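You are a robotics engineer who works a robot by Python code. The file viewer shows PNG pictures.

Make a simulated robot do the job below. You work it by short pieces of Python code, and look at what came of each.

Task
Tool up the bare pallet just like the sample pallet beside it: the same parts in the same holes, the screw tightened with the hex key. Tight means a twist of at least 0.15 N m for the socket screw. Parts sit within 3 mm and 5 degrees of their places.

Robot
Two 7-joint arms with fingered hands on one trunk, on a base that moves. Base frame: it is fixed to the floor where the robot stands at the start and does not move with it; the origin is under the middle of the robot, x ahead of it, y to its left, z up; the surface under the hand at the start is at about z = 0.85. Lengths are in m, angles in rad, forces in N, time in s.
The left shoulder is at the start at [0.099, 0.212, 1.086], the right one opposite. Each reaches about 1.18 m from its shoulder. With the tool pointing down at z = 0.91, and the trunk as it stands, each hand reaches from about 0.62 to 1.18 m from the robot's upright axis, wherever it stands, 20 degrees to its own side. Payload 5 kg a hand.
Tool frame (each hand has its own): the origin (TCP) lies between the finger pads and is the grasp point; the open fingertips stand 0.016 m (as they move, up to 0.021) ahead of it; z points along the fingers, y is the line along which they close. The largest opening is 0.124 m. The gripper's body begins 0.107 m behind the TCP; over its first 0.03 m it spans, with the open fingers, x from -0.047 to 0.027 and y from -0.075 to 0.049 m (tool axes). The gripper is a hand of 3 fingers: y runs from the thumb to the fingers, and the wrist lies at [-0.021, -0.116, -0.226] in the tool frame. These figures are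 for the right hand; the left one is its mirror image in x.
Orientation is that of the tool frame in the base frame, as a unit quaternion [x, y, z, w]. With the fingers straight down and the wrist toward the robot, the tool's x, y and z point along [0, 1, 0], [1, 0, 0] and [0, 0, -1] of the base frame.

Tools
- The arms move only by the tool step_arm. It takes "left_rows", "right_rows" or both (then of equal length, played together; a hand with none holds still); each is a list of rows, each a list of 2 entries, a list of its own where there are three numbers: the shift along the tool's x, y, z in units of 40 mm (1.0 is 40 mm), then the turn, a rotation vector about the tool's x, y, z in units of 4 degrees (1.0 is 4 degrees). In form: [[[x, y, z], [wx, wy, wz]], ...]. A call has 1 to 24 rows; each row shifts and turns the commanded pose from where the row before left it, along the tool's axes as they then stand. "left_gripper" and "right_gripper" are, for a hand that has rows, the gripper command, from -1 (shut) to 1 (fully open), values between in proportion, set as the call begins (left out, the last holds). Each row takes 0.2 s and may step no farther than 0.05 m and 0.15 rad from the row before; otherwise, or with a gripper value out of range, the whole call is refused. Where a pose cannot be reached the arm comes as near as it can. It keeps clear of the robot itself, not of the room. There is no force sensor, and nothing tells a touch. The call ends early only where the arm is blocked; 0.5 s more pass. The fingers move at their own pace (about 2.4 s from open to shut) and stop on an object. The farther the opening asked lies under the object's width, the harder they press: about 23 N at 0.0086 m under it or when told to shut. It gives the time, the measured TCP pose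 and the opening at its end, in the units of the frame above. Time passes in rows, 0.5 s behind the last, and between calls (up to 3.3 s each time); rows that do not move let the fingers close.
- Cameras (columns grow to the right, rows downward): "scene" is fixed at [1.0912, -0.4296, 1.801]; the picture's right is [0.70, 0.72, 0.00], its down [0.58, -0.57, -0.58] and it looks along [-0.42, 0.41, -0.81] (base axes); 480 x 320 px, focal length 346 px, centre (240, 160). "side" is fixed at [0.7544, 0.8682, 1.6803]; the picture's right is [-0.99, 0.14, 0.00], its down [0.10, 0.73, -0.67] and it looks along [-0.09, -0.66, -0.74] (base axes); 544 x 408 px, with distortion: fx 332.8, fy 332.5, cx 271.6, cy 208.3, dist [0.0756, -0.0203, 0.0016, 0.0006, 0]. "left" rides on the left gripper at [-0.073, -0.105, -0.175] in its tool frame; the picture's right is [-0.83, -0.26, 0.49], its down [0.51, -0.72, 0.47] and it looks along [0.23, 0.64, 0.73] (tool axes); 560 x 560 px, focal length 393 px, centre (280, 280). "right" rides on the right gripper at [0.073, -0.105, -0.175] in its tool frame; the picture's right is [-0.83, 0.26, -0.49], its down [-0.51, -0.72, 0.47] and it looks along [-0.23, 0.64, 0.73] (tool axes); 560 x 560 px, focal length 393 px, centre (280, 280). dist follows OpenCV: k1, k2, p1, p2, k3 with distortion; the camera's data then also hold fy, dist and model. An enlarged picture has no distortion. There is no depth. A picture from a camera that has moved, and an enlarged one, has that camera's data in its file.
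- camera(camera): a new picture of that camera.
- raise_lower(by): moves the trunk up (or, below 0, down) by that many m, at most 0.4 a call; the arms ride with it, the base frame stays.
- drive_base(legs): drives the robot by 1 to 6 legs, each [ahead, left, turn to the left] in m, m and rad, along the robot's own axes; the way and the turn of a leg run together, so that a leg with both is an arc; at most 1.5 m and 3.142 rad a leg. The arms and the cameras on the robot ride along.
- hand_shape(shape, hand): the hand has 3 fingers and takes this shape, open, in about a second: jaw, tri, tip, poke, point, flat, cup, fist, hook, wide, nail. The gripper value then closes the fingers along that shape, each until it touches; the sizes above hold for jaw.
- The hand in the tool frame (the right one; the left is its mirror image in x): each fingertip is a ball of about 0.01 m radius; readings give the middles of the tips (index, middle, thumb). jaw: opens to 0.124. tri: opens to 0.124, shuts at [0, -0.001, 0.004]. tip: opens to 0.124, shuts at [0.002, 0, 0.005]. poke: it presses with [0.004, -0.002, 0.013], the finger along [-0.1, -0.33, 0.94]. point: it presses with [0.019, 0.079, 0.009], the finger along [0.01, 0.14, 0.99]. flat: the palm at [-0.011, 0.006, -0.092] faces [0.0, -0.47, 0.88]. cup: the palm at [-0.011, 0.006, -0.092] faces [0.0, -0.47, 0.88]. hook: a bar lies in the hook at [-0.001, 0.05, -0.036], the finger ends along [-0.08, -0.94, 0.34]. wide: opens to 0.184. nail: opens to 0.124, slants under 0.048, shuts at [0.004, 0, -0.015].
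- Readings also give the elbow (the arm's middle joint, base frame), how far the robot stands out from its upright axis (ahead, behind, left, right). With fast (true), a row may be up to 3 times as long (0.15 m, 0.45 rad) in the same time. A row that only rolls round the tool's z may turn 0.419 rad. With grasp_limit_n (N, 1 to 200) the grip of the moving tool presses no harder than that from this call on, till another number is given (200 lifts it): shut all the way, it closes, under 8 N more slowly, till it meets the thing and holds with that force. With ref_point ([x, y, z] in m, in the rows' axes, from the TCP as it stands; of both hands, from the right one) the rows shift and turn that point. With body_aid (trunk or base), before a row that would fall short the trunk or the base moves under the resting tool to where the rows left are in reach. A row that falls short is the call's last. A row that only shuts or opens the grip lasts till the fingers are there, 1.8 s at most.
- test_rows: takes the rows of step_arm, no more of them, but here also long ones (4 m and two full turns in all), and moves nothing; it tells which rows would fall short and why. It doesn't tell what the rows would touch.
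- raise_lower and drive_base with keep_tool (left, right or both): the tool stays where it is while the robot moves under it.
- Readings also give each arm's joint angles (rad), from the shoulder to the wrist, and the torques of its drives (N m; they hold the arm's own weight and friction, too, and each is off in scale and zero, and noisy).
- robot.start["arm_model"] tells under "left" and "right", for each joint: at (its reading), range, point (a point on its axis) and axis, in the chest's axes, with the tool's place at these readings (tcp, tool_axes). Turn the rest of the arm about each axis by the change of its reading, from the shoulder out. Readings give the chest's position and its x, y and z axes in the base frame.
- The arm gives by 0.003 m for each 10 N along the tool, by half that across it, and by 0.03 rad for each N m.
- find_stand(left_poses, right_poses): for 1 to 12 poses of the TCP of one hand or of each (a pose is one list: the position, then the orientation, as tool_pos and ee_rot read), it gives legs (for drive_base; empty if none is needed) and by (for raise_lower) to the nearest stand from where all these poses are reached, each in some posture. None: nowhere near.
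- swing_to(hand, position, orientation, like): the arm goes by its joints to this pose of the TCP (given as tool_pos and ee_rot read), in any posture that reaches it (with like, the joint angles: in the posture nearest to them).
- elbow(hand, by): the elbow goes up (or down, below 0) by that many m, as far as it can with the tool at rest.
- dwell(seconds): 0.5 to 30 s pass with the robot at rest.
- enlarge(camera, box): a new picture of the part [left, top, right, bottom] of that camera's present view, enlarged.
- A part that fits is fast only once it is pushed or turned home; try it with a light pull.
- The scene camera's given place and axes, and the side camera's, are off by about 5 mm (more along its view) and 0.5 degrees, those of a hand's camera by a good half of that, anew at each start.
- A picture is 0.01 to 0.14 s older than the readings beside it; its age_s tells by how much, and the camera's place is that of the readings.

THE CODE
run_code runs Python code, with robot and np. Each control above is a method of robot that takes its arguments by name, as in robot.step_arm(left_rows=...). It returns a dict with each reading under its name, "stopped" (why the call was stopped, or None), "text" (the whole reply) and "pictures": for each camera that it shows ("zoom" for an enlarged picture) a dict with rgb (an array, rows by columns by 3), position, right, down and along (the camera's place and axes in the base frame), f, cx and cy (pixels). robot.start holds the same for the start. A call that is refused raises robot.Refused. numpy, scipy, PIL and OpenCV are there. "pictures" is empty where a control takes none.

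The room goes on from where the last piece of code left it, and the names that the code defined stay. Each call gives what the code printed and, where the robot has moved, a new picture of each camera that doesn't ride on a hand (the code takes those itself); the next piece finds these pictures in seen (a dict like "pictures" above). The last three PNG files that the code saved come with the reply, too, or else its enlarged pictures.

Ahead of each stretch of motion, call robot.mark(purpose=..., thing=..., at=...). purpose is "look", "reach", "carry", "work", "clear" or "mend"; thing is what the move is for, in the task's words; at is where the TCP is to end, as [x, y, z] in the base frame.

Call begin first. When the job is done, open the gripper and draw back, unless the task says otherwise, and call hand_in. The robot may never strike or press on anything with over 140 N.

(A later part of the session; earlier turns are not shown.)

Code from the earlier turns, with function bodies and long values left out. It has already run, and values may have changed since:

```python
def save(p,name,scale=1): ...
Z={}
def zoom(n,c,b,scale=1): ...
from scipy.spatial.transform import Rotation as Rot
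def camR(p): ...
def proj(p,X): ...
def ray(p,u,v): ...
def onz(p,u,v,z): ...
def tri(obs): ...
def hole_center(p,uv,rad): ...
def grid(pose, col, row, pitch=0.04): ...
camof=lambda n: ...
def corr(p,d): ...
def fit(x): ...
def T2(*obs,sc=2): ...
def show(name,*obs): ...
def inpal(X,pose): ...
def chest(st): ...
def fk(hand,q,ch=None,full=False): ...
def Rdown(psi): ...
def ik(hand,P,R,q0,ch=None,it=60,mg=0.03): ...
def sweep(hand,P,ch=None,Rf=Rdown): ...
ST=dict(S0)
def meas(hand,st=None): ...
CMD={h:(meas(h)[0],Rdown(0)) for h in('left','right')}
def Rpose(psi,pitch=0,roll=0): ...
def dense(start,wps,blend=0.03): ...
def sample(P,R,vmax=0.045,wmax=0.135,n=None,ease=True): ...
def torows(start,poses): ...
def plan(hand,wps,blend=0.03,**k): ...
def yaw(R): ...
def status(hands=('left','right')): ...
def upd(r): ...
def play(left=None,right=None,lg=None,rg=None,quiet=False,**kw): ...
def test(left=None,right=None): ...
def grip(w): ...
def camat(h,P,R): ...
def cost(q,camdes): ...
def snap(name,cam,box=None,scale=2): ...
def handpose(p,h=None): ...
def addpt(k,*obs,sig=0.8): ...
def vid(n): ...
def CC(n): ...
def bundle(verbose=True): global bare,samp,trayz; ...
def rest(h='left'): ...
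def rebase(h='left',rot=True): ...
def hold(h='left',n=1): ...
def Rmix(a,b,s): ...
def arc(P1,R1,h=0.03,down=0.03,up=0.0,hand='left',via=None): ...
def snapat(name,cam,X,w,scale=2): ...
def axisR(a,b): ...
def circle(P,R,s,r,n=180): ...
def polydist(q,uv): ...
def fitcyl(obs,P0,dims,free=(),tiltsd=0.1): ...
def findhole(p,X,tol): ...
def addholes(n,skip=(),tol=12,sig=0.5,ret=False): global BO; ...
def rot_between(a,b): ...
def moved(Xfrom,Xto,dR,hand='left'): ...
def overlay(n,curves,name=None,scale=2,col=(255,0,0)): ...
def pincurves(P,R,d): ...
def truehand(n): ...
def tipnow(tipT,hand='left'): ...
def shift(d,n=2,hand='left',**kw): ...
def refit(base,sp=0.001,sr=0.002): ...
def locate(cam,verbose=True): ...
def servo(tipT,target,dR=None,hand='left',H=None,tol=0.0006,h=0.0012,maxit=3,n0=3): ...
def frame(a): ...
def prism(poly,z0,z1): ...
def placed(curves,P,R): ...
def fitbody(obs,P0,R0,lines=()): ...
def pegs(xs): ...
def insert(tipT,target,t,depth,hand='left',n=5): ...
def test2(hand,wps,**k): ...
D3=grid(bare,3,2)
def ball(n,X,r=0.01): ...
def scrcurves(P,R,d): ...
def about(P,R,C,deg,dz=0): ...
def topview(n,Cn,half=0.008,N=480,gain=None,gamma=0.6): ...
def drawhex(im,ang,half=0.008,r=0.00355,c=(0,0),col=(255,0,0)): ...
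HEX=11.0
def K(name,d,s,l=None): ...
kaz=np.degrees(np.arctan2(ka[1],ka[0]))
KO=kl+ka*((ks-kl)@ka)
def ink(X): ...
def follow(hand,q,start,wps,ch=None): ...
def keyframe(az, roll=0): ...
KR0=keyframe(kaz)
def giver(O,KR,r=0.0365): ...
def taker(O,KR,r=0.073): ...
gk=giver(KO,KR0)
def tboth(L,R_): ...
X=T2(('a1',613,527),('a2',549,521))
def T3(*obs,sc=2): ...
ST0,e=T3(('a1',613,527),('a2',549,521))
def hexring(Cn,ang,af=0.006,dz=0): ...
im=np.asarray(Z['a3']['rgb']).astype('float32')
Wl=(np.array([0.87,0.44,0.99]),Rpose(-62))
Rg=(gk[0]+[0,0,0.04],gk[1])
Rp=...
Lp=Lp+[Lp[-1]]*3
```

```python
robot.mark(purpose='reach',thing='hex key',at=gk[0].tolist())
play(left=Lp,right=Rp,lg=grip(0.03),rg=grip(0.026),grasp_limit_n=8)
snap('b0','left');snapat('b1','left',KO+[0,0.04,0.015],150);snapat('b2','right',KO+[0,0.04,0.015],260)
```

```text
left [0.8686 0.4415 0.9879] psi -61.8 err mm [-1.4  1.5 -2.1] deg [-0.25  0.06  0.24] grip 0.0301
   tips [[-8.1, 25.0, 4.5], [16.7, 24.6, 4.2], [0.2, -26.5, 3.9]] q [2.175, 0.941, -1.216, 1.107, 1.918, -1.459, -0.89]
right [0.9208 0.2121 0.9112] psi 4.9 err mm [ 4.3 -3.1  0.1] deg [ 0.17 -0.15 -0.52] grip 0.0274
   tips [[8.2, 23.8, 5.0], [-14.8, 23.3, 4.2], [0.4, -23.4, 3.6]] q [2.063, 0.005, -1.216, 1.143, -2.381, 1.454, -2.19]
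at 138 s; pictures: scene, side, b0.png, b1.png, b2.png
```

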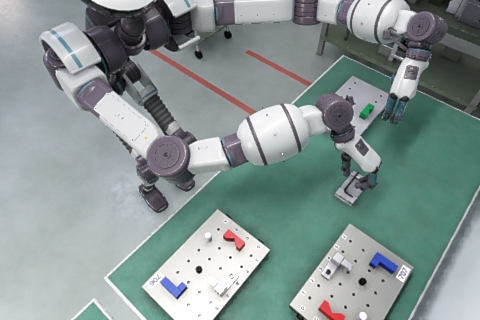

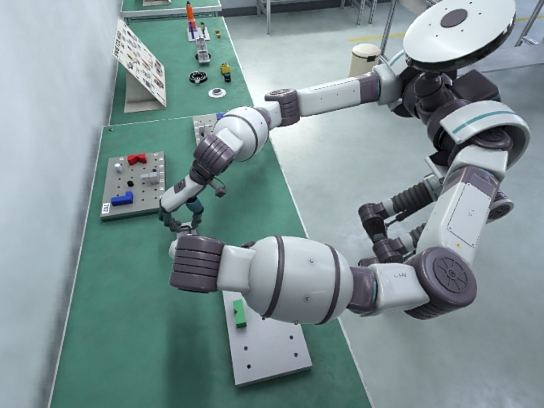

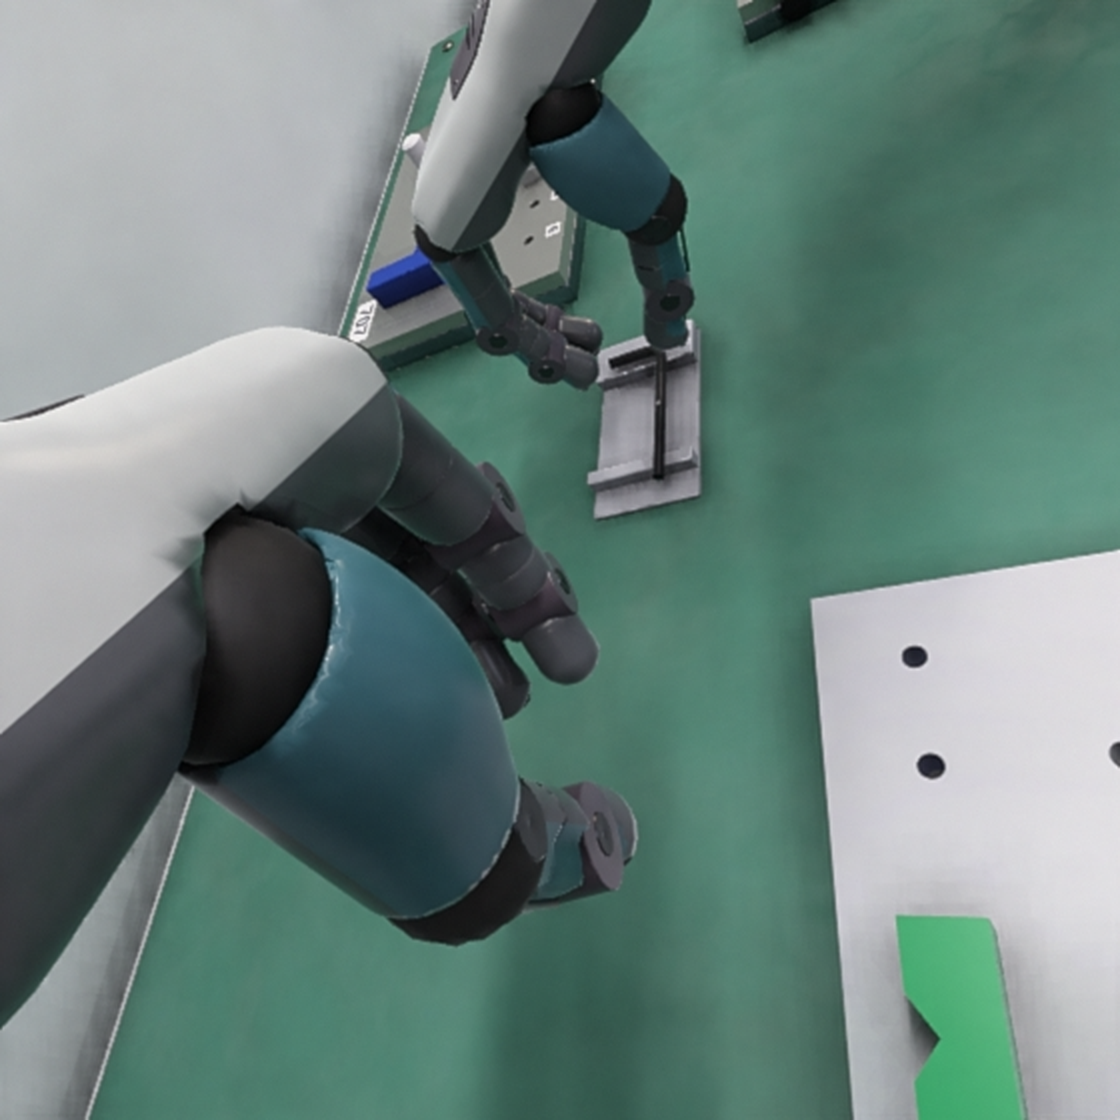

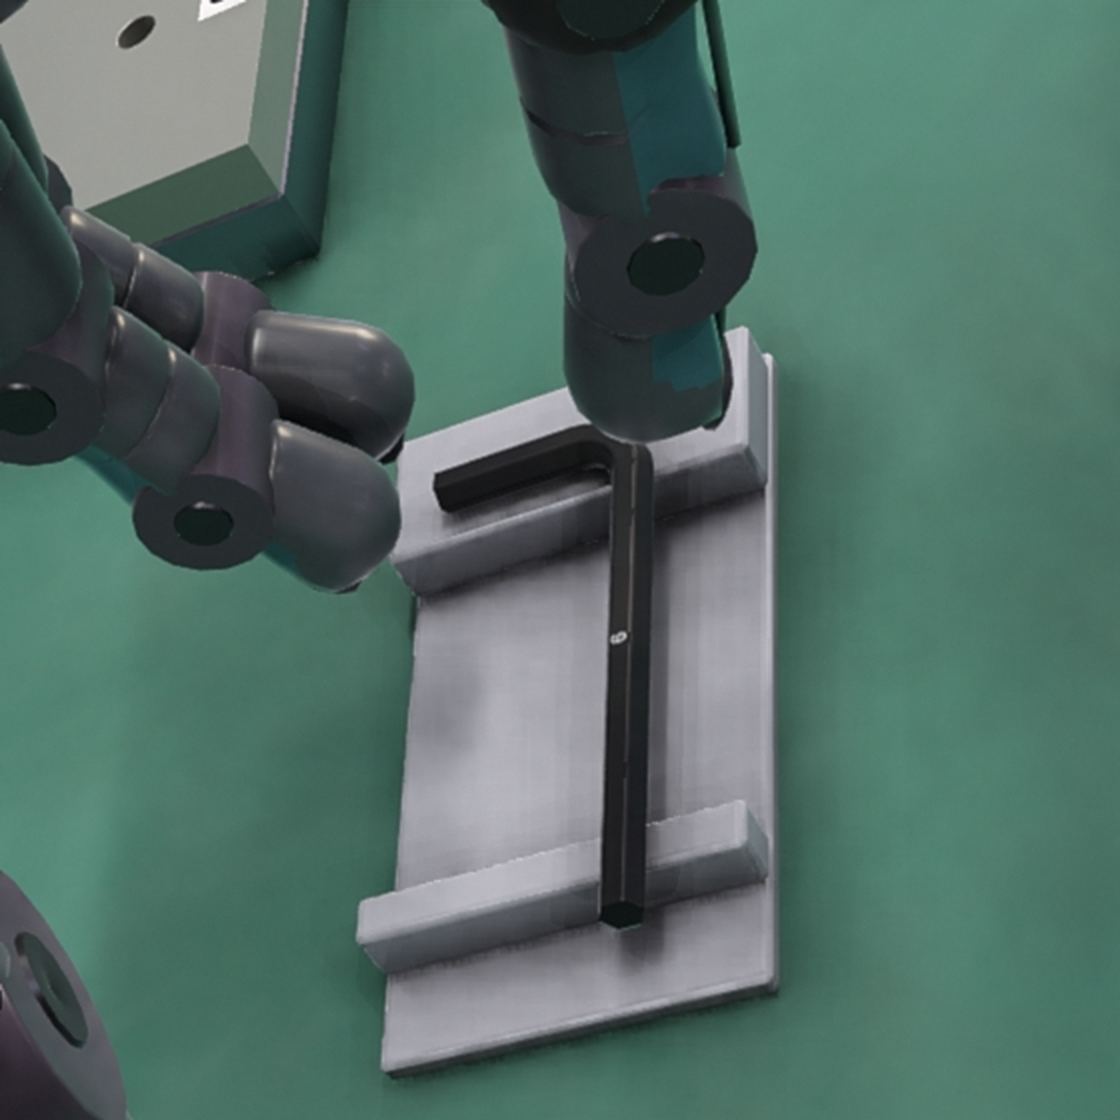

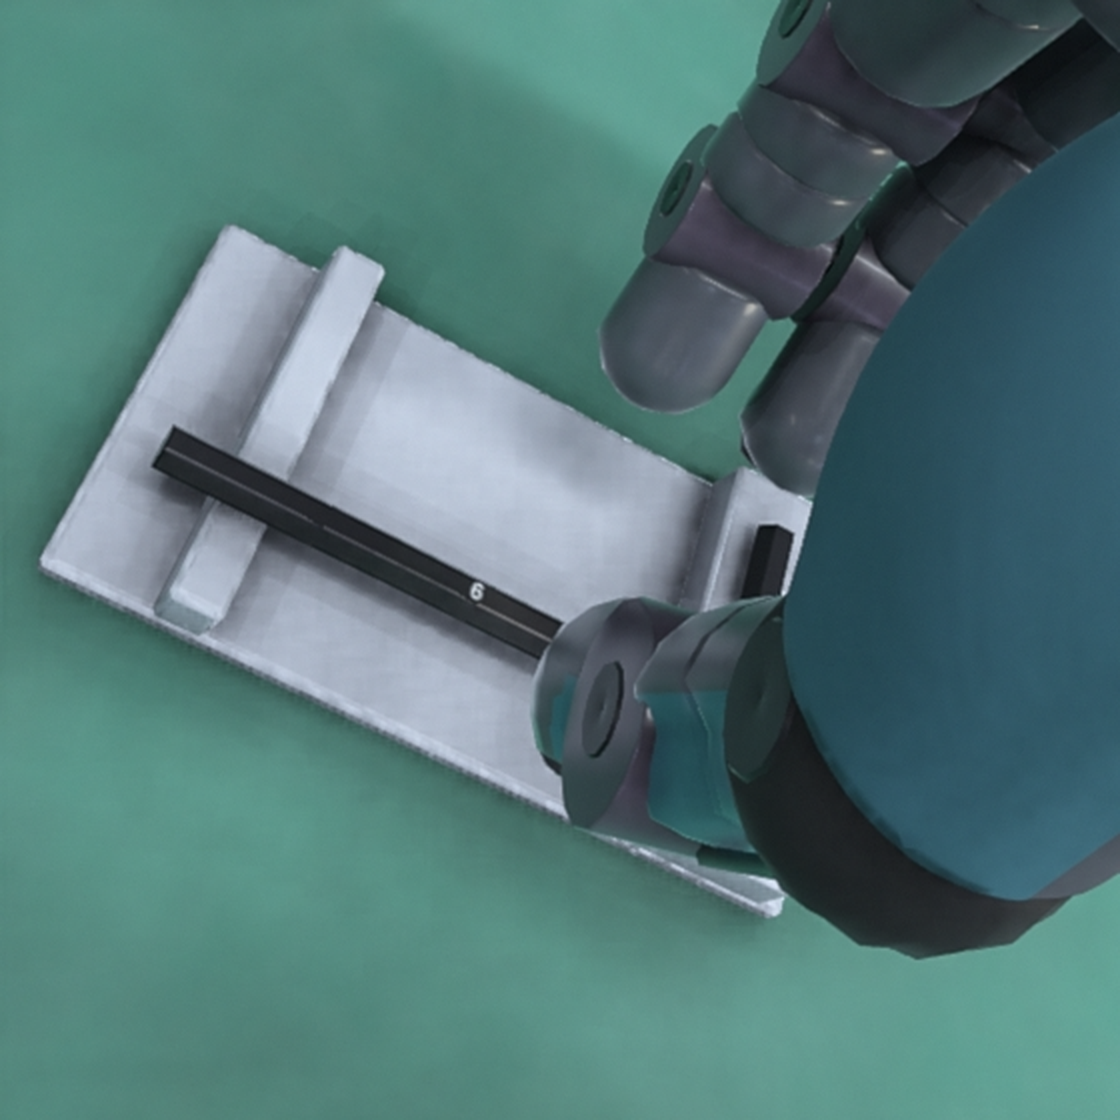

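```python
status()
for h in('left','right'):
    P,R=rest(h);print(h,(P-CMD[h][0])*1000,np.degrees(Rot.from_matrix(R@CMD[h][1].T).as_rotvec()))
LL,LS=0.0915,0.0323
def keycurves(O,KR,ends=True):
    a,s,n=KR.T;rv=0.006/np.sqrt(3);out=[]
    ang=np.radians(60*np.arange(7))
    la=[rv*(np.cos(t)*s+np.sin(t)*n) for t in ang];sa=[rv*(np.cos(t)*a+np.sin(t)*n) for t in ang]
    out.append(np.array([O+LL*a+d for d in la]));out.append(np.array([O+LS*s+d for d in sa]))
    for d in la[:6]:out.append(np.array([O+0.008*a+d,O+LL*a+d]))
    for d in sa[:6]:out.append(np.array([O+0.008*s+d,O+LS*s+d]))
    return out
overlay('b1',keycurves(KO,KR0),name='o1');overlay('b2',keycurves(KO,KR0),name='o2')
```

```text
left [0.8686 0.4415 0.9879] psi -61.8 err mm [-1.4  1.5 -2.1] deg [-0.25  0.06  0.24] grip 0.0301
   tips [[-8.1, 25.0, 4.5], [16.7, 24.6, 4.2], [0.2, -26.5, 3.9]] q [2.175, 0.941, -1.216, 1.107, 1.918, -1.459, -0.89]
right [0.9208 0.2121 0.9112] psi 4.9 err mm [ 4.3 -3.1  0.1] deg [ 0.17 -0.15 -0.52] grip 0.0274
   tips [[8.2, 23.8, 5.0], [-14.8, 23.3, 4.2], [0.4, -23.4, 3.6]] q [2.063, 0.005, -1.216, 1.143, -2.381, 1.454, -2.19]
left [-0.2819  2.1679 -1.9808] [-0.2284 -0.0701  0.1739]
right [ 6.0198 -1.8099  0.2185] [ 0.2803  0.0637 -0.567 ]
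at 138 s; pictures: o1.png, o2.png
```

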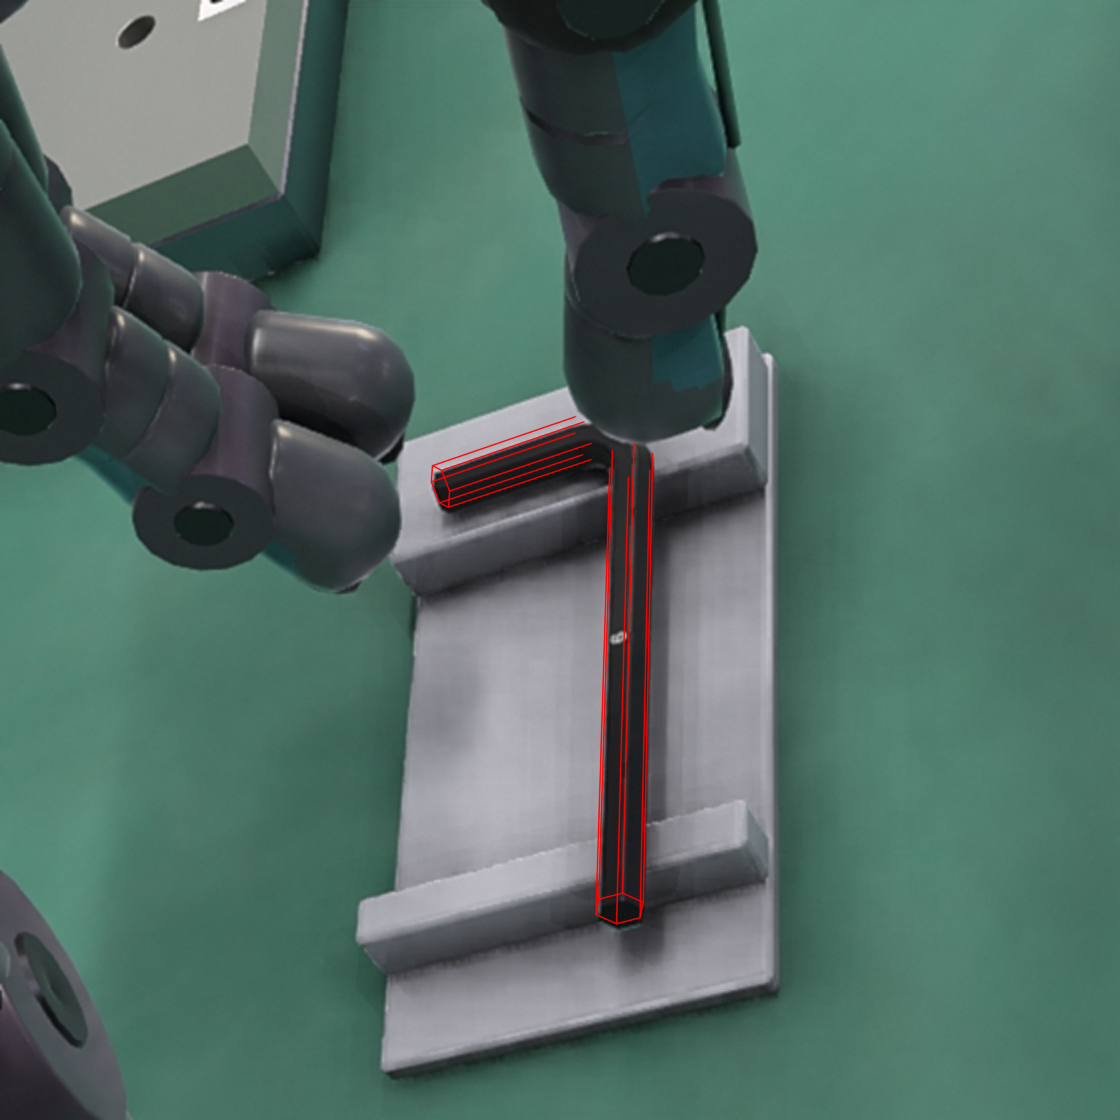

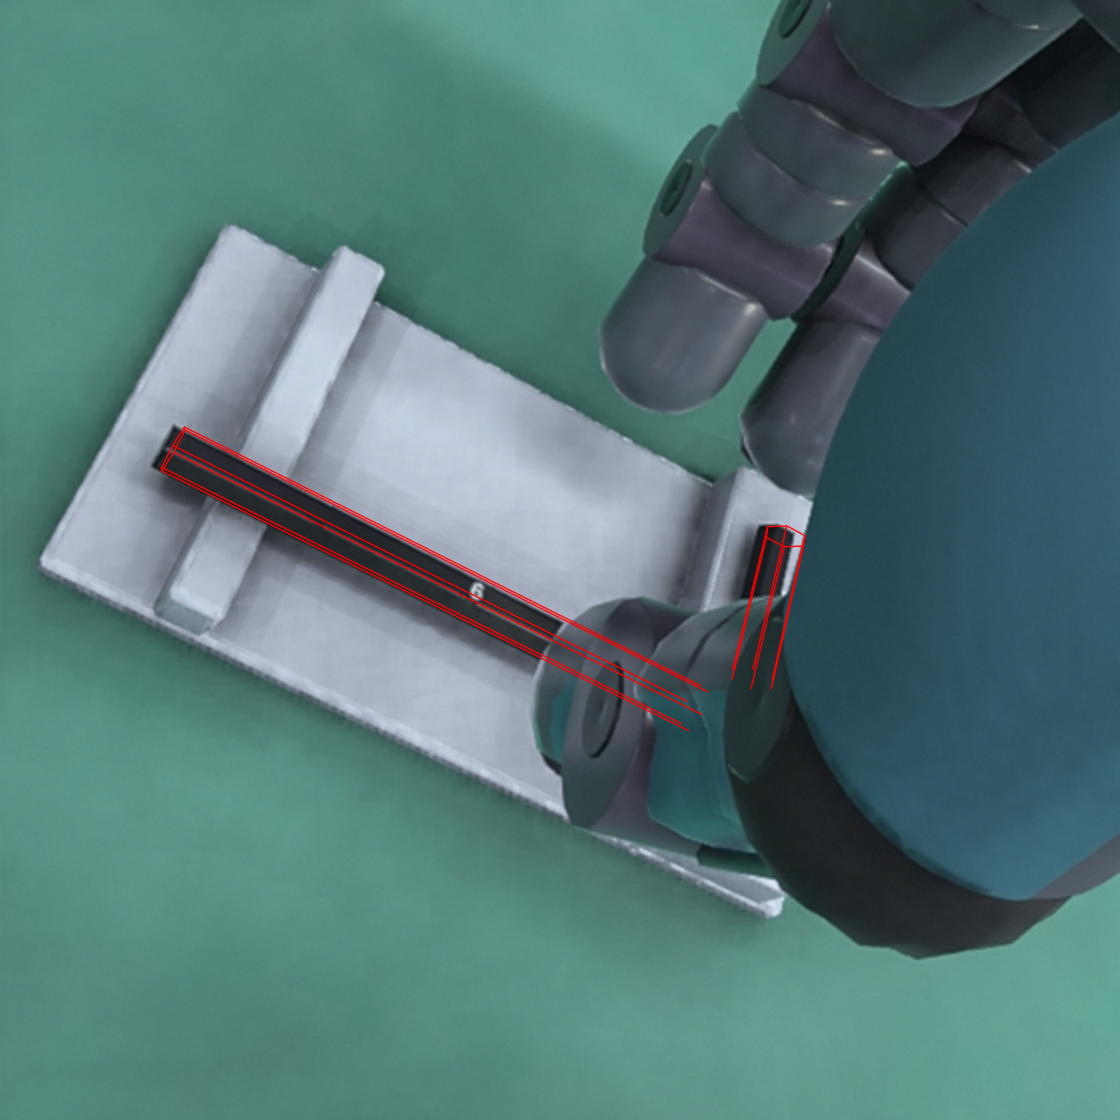

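```python
def rebase(h):
    P1,R1=meas(h);P2,R2=rest(h);CMD[h]=((P1+P2)/2,Rmix(R1,R2,.5))
rebase('right')
X6,e=T3(('b1',619,638),('b2',477,591));print('six',X6,e,KR0.T@(X6-KO)*1000)
Xe,e=T3(('b1',622,915),('b2',165,448));print('end',Xe,e,KR0.T@(Xe-KO)*1000)
Xs,e=T3(('b1',441,492),('b2',776,534));print('tip',Xs,e,KR0.T@(Xs-KO)*1000)
# where the left camera sees the right fingertips against their readings
Pr,Rr=CMD['right'];tips=[Pr+Rr@np.array(t) for t in ST['right_fingertips']]
```

```text
six [0.9153 0.2246 0.8704] 1.5789226683708697e-06 [45.9779 -0.3173 -3.2872]
end [0.9109 0.2709 0.8668] 7.978738610309765e-06 [92.4877 -0.2782  0.2677]
tip [0.9513 0.1838 0.8677] 0.00012233974901428368 [ 1.9823 31.6696 -0.594 ]
at 138 s; pictures: none, as the robot has not moved
```

```python
KO=KO+KR0@[0.0013,-0.0003,0]
for uv in[(540,512),(745,444),(420,552)]:
    print((KR0.T@(onz(CC('b1'),uv[0]/2,uv[1]/2,0.8636)-KO)*1000).round(1))
gk=giver(KO,KR0,0.0355)
play(right=plan('right',[(gk[0]+[0,0,0.018],gk[1]),gk],blend=0.008,n=5))
P,R=rest('right');print((KR0.T@(P-KO))*1000)
snapat('b3','left',KO+[0,0.035,0.01],130);snapat('b4','right',KO+[0,0.04,0.0],240)
```

```text
[ 7.4 16.8  3.5]
[  7.2 -16.4   3.5]
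[ 7.5 37.4  3.5]
right [0.9161 0.2159 0.8707] psi 5.6 err mm [-0.1  0.5 -0.4] deg [0.16 0.01 0.13] grip 0.0274
   tips [[8.2, 23.8, 5.0], [-14.8, 23.3, 4.2], [0.4, -23.4, 3.6]] q [2.019, 0.019, -1.25, 1.169, -2.402, 1.417, -2.166]
[35.0268  1.2959 -4.3483]
at 139 s; pictures: scene, side, b3.png, b4.png
```

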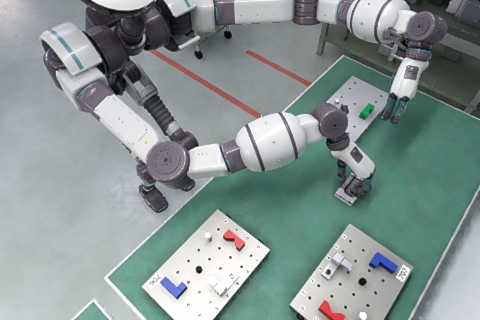

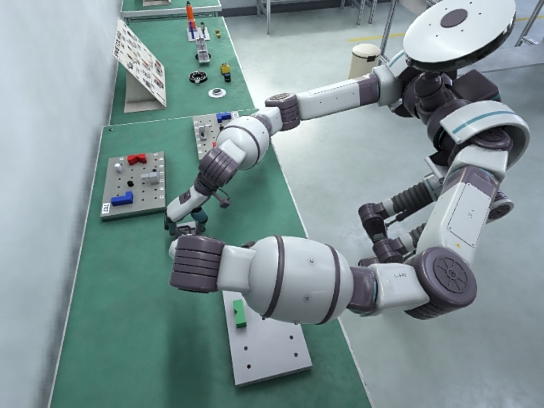

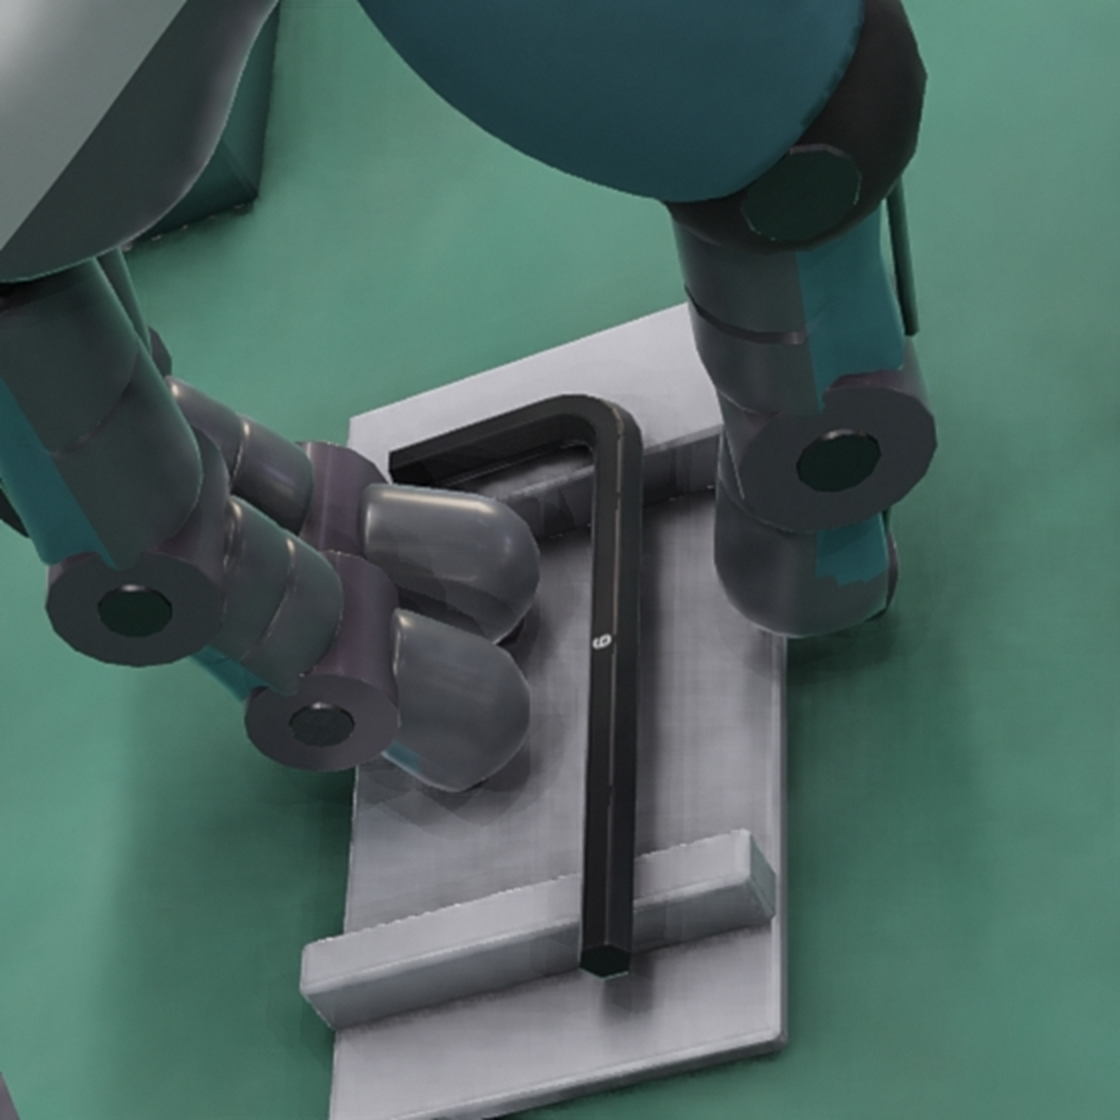

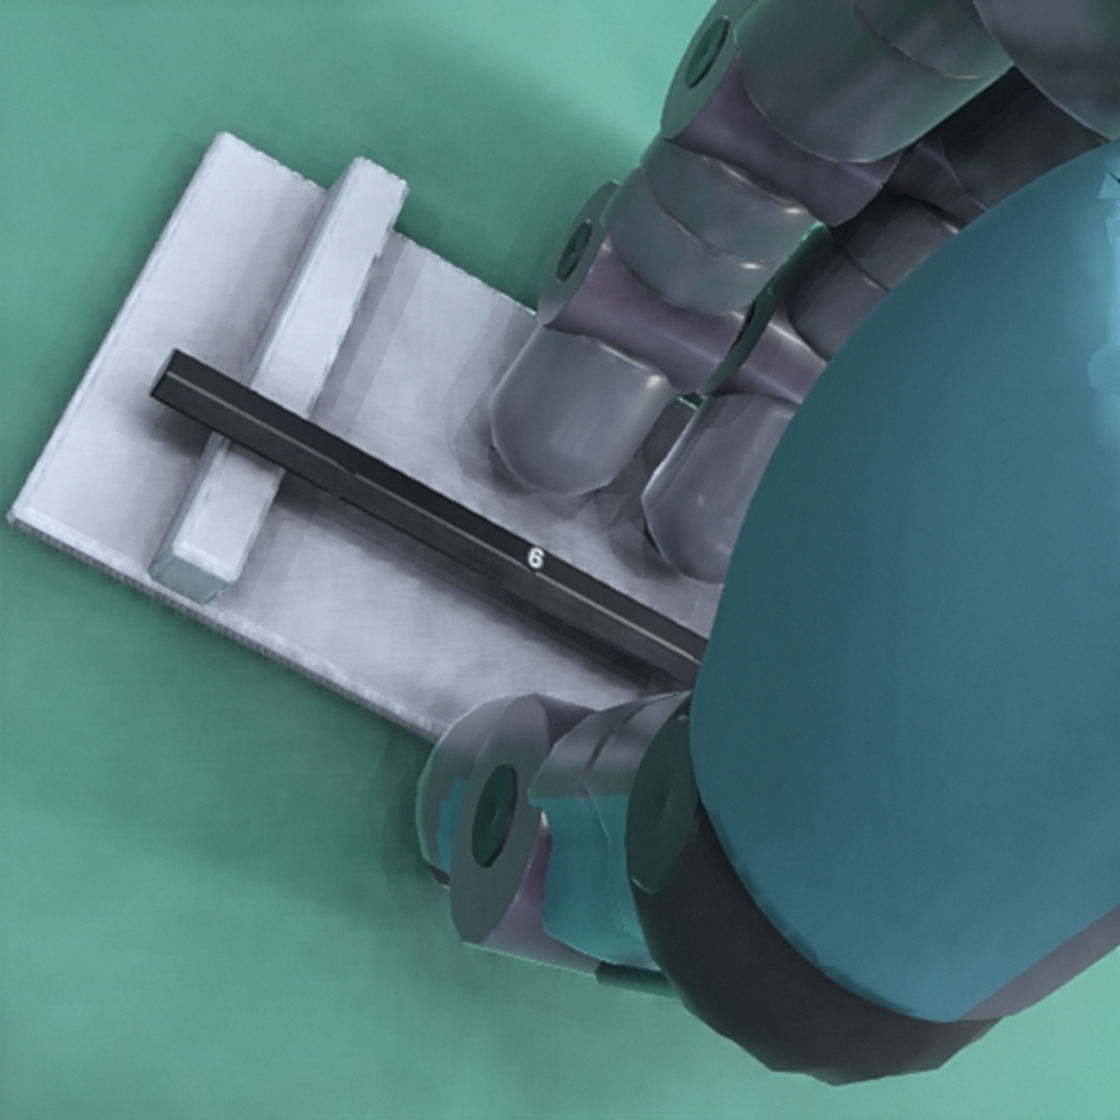

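```python
P,R=rest('right');tips=[P+R@np.array(t) for t in ST['right_fingertips']]
print([(KR0.T@(t-KO)*1000).round(1) for t in tips])
overlay('b3',keycurves(KO,KR0)+[ball('b3',t) for t in tips],name='o1');overlay('b4',keycurves(KO,KR0)+[ball('b4',t) for t in tips],name='o2')
```

```text
[array([43.3, 25.1,  0.6]), array([20.3, 24.6, -0.1]), array([ 35.4, -22.1,  -0.7])]
at 139 s; pictures: o1.png, o2.png
```

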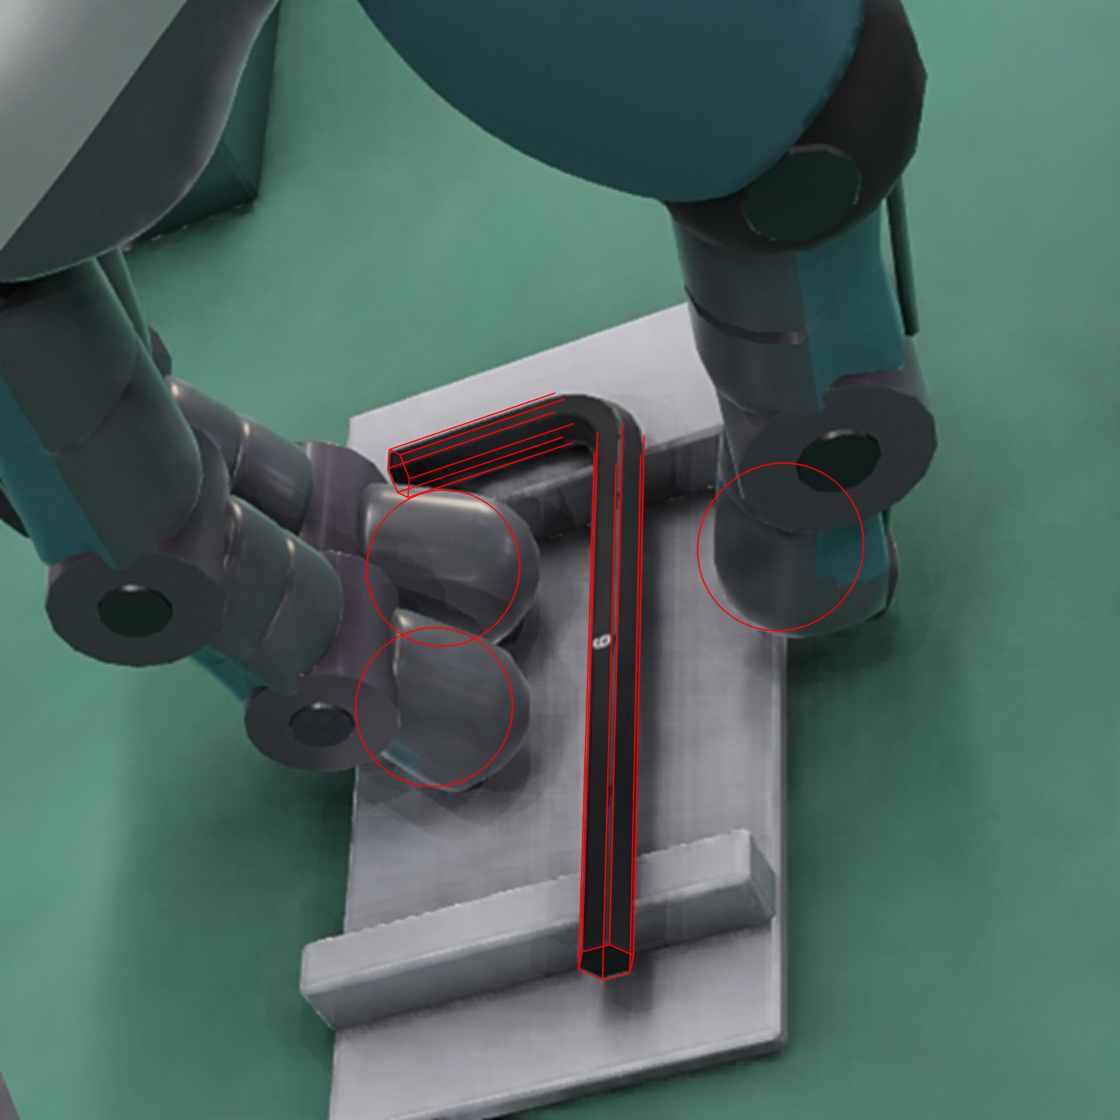

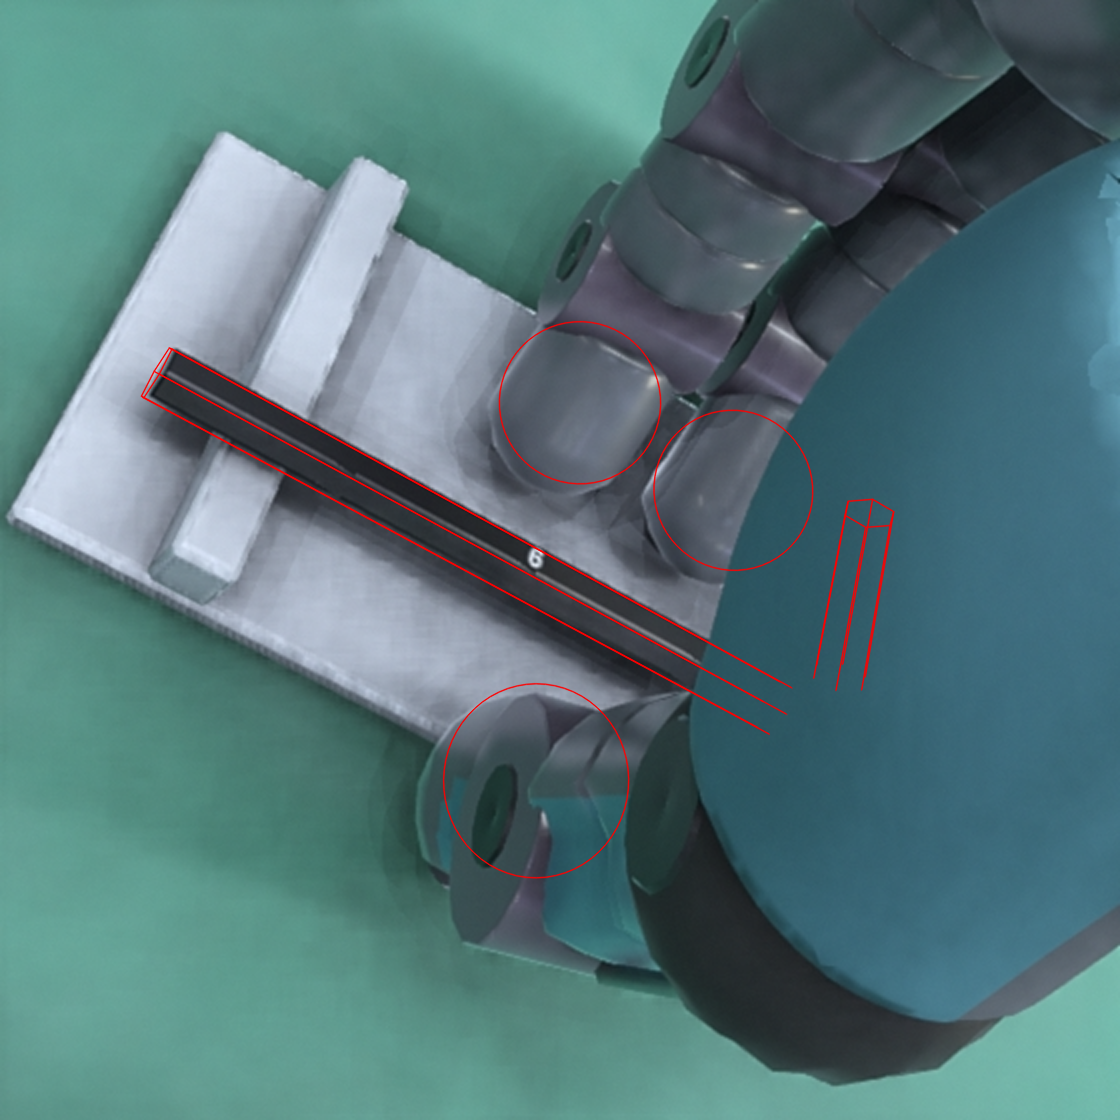

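```python
play(right=hold('right',1),rg=-1,grasp_limit_n=8)
snapat('b5','left',KO+[0,0.035,0.01],130);snapat('b6','right',KO+[0,0.04,0.0],240)
```

```text
right [0.9161 0.2159 0.8704] psi 5.6 err mm [-0.1  0.5 -0.7] deg [0.16 0.01 0.13] grip 0.0033
   tips [[9.1, 8.2, 5.0], [-16.9, 8.3, 4.2], [0.1, -14.3, 3.1]] q [2.019, 0.019, -1.25, 1.169, -2.402, 1.417, -2.166]
at 141 s; pictures: scene, side, b5.png, b6.png
```

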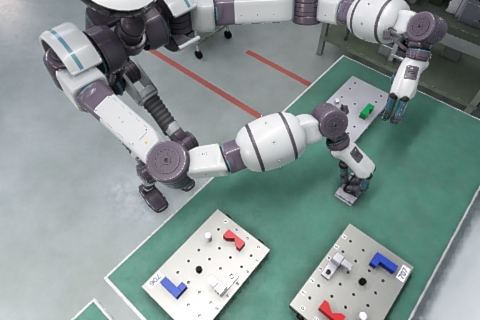

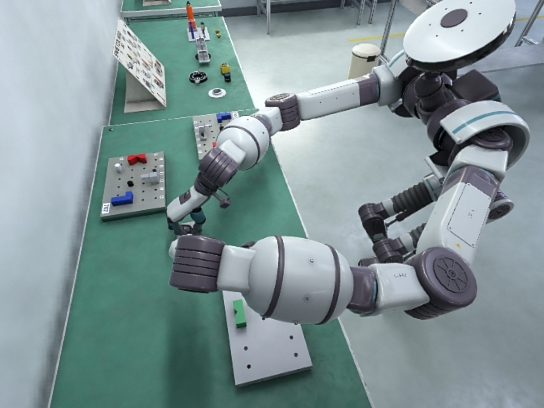

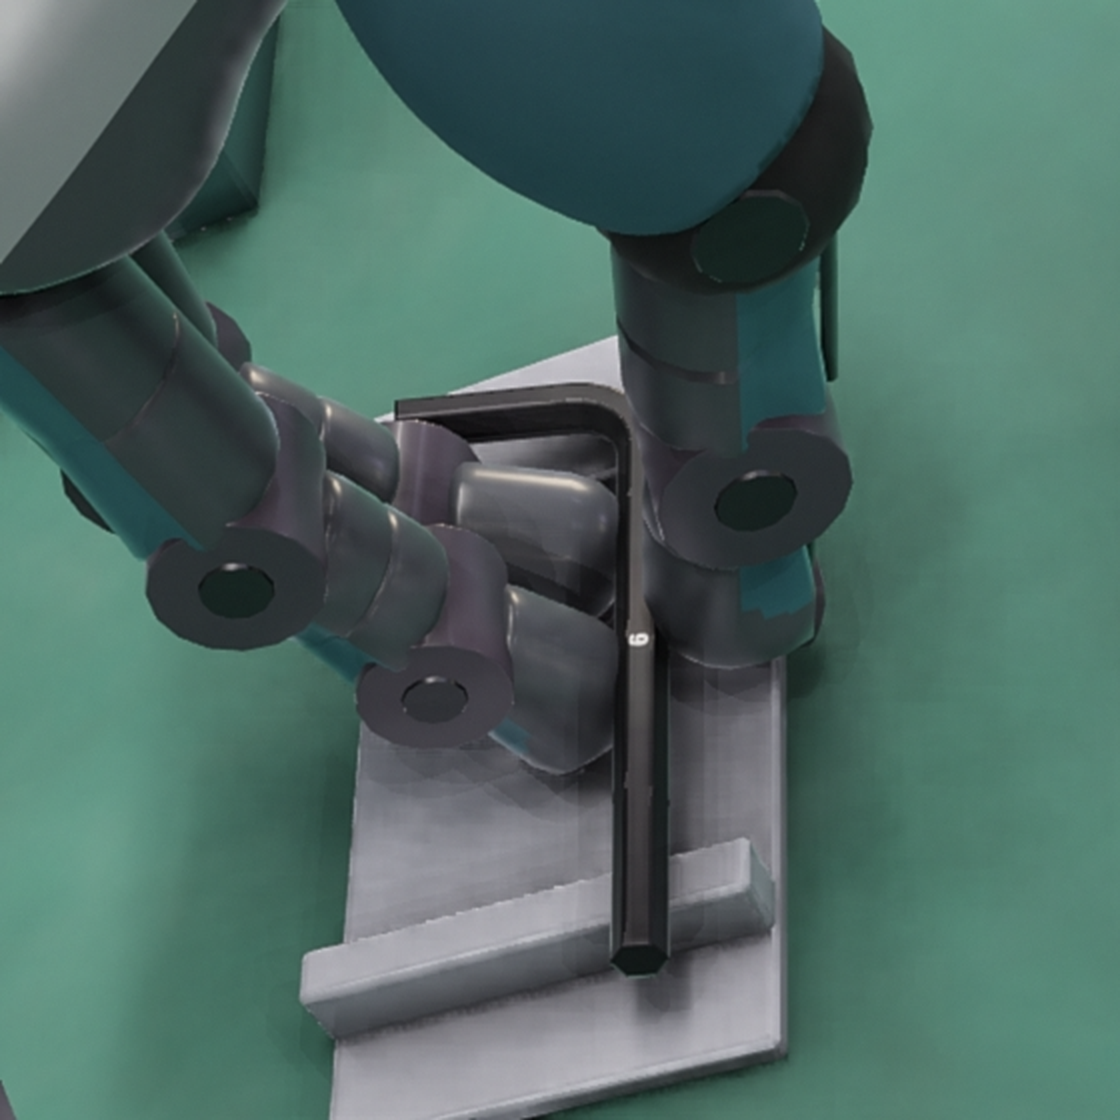

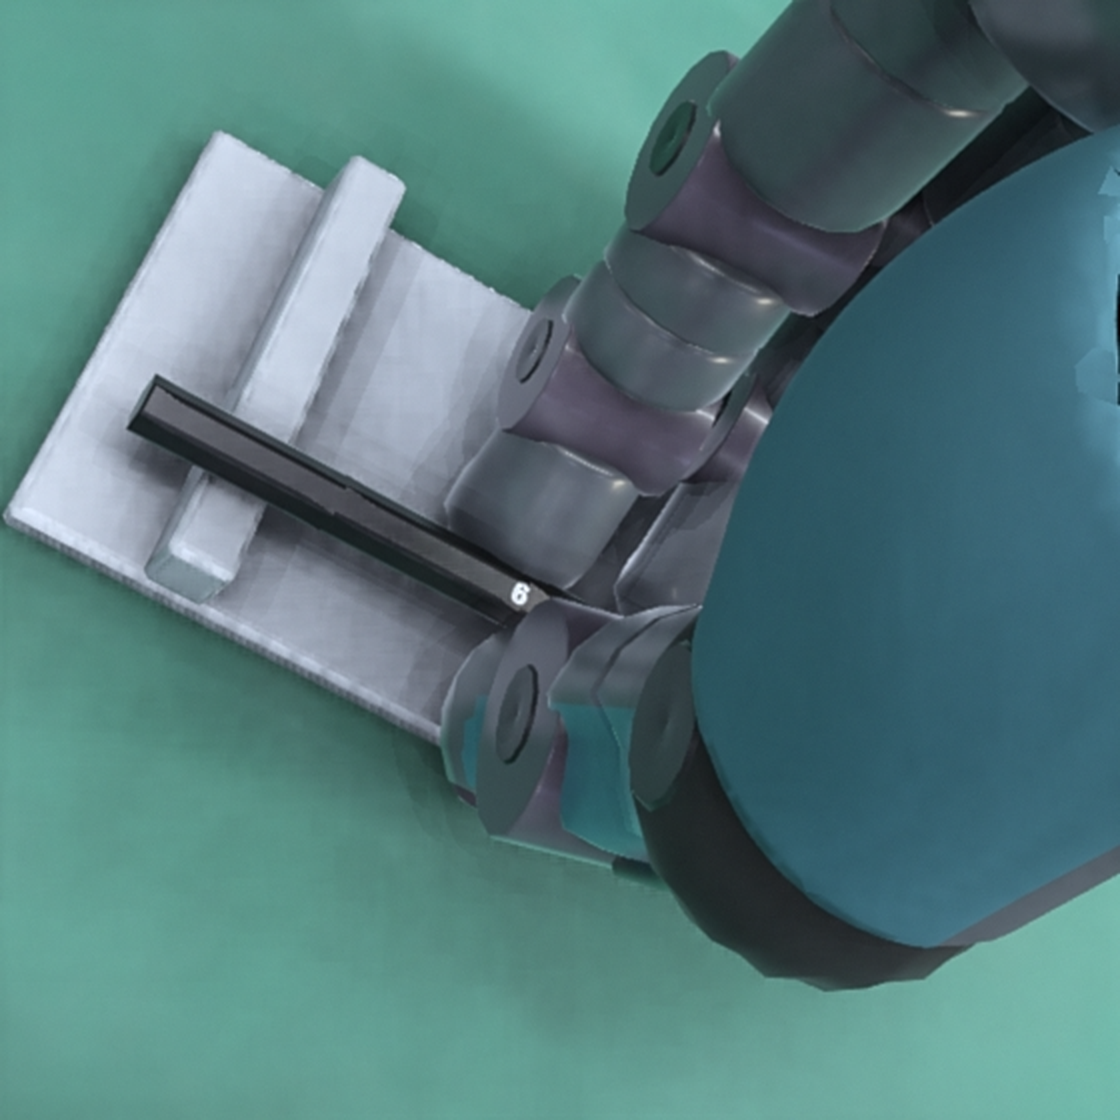

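```python
LL=0.0912
rv=3.464
obs=[('b5',(44.7,0,-3),(638,638)),('b6',(44.7,0,-3),(520,594)),
('b5',(91.2,1.73,-3),(626,946)),('b5',(91.2,-1.73,-3),(655,945)),('b5',(91.2,-rv,0),(667,960)),('b5',(91.2,-1.73,3),(654,975)),('b5',(91.2,1.73,3),(625,975)),('b5',(91.2,rv,0),(611,961)),
('b6',(91.2,1.73,-3),(157,388),3),('b6',(91.2,-1.73,-3),(139,417),3),('b6',(91.2,rv,0),(156,375),3),('b6',(91.2,-rv,0),(127,428),3),
('b5',(-1.73,32,-3),(396,401))]
Ok,Rk=fitbody(obs,KO,keyframe(kaz,-25),lines=[('b5',(-1.73,8,-3),(-1.73,32,-3),[(560,384),(480,392)])])
overlay('b5',keycurves(Ok,Rk),name='o1');overlay('b6',keycurves(Ok,Rk),name='o2')
P,R=rest('right');KinR=(R.T@(Ok-P),R.T@Rk);print(KinR[0]*1000,Rot.from_matrix(KinR[1]).as_rotvec(degrees=True))
```

```text
res [-0.1  3.7 -2.7  0.2 -3.  -0.4 -2.3 -1.1  1.1 -1.2  1.2 -0.2  0.8  1.1 -1.3  0.7 -0.5 -0.2  0.4 -0.3  0.5  0.6  0.1  1.9 -0.4 -0.5 -0.1 -0.1] 
P-P0 mm [-2.67 -0.53 -0.65] rot deg [-0.53  7.05  0.85] sd [0.0003 0.0002 0.0004 0.0054 0.0162 0.0031]
[-35.3954  -4.028    4.541 ] [-17.8783   0.0818  -0.7861]
at 141 s; pictures: o1.png, o2.png
```

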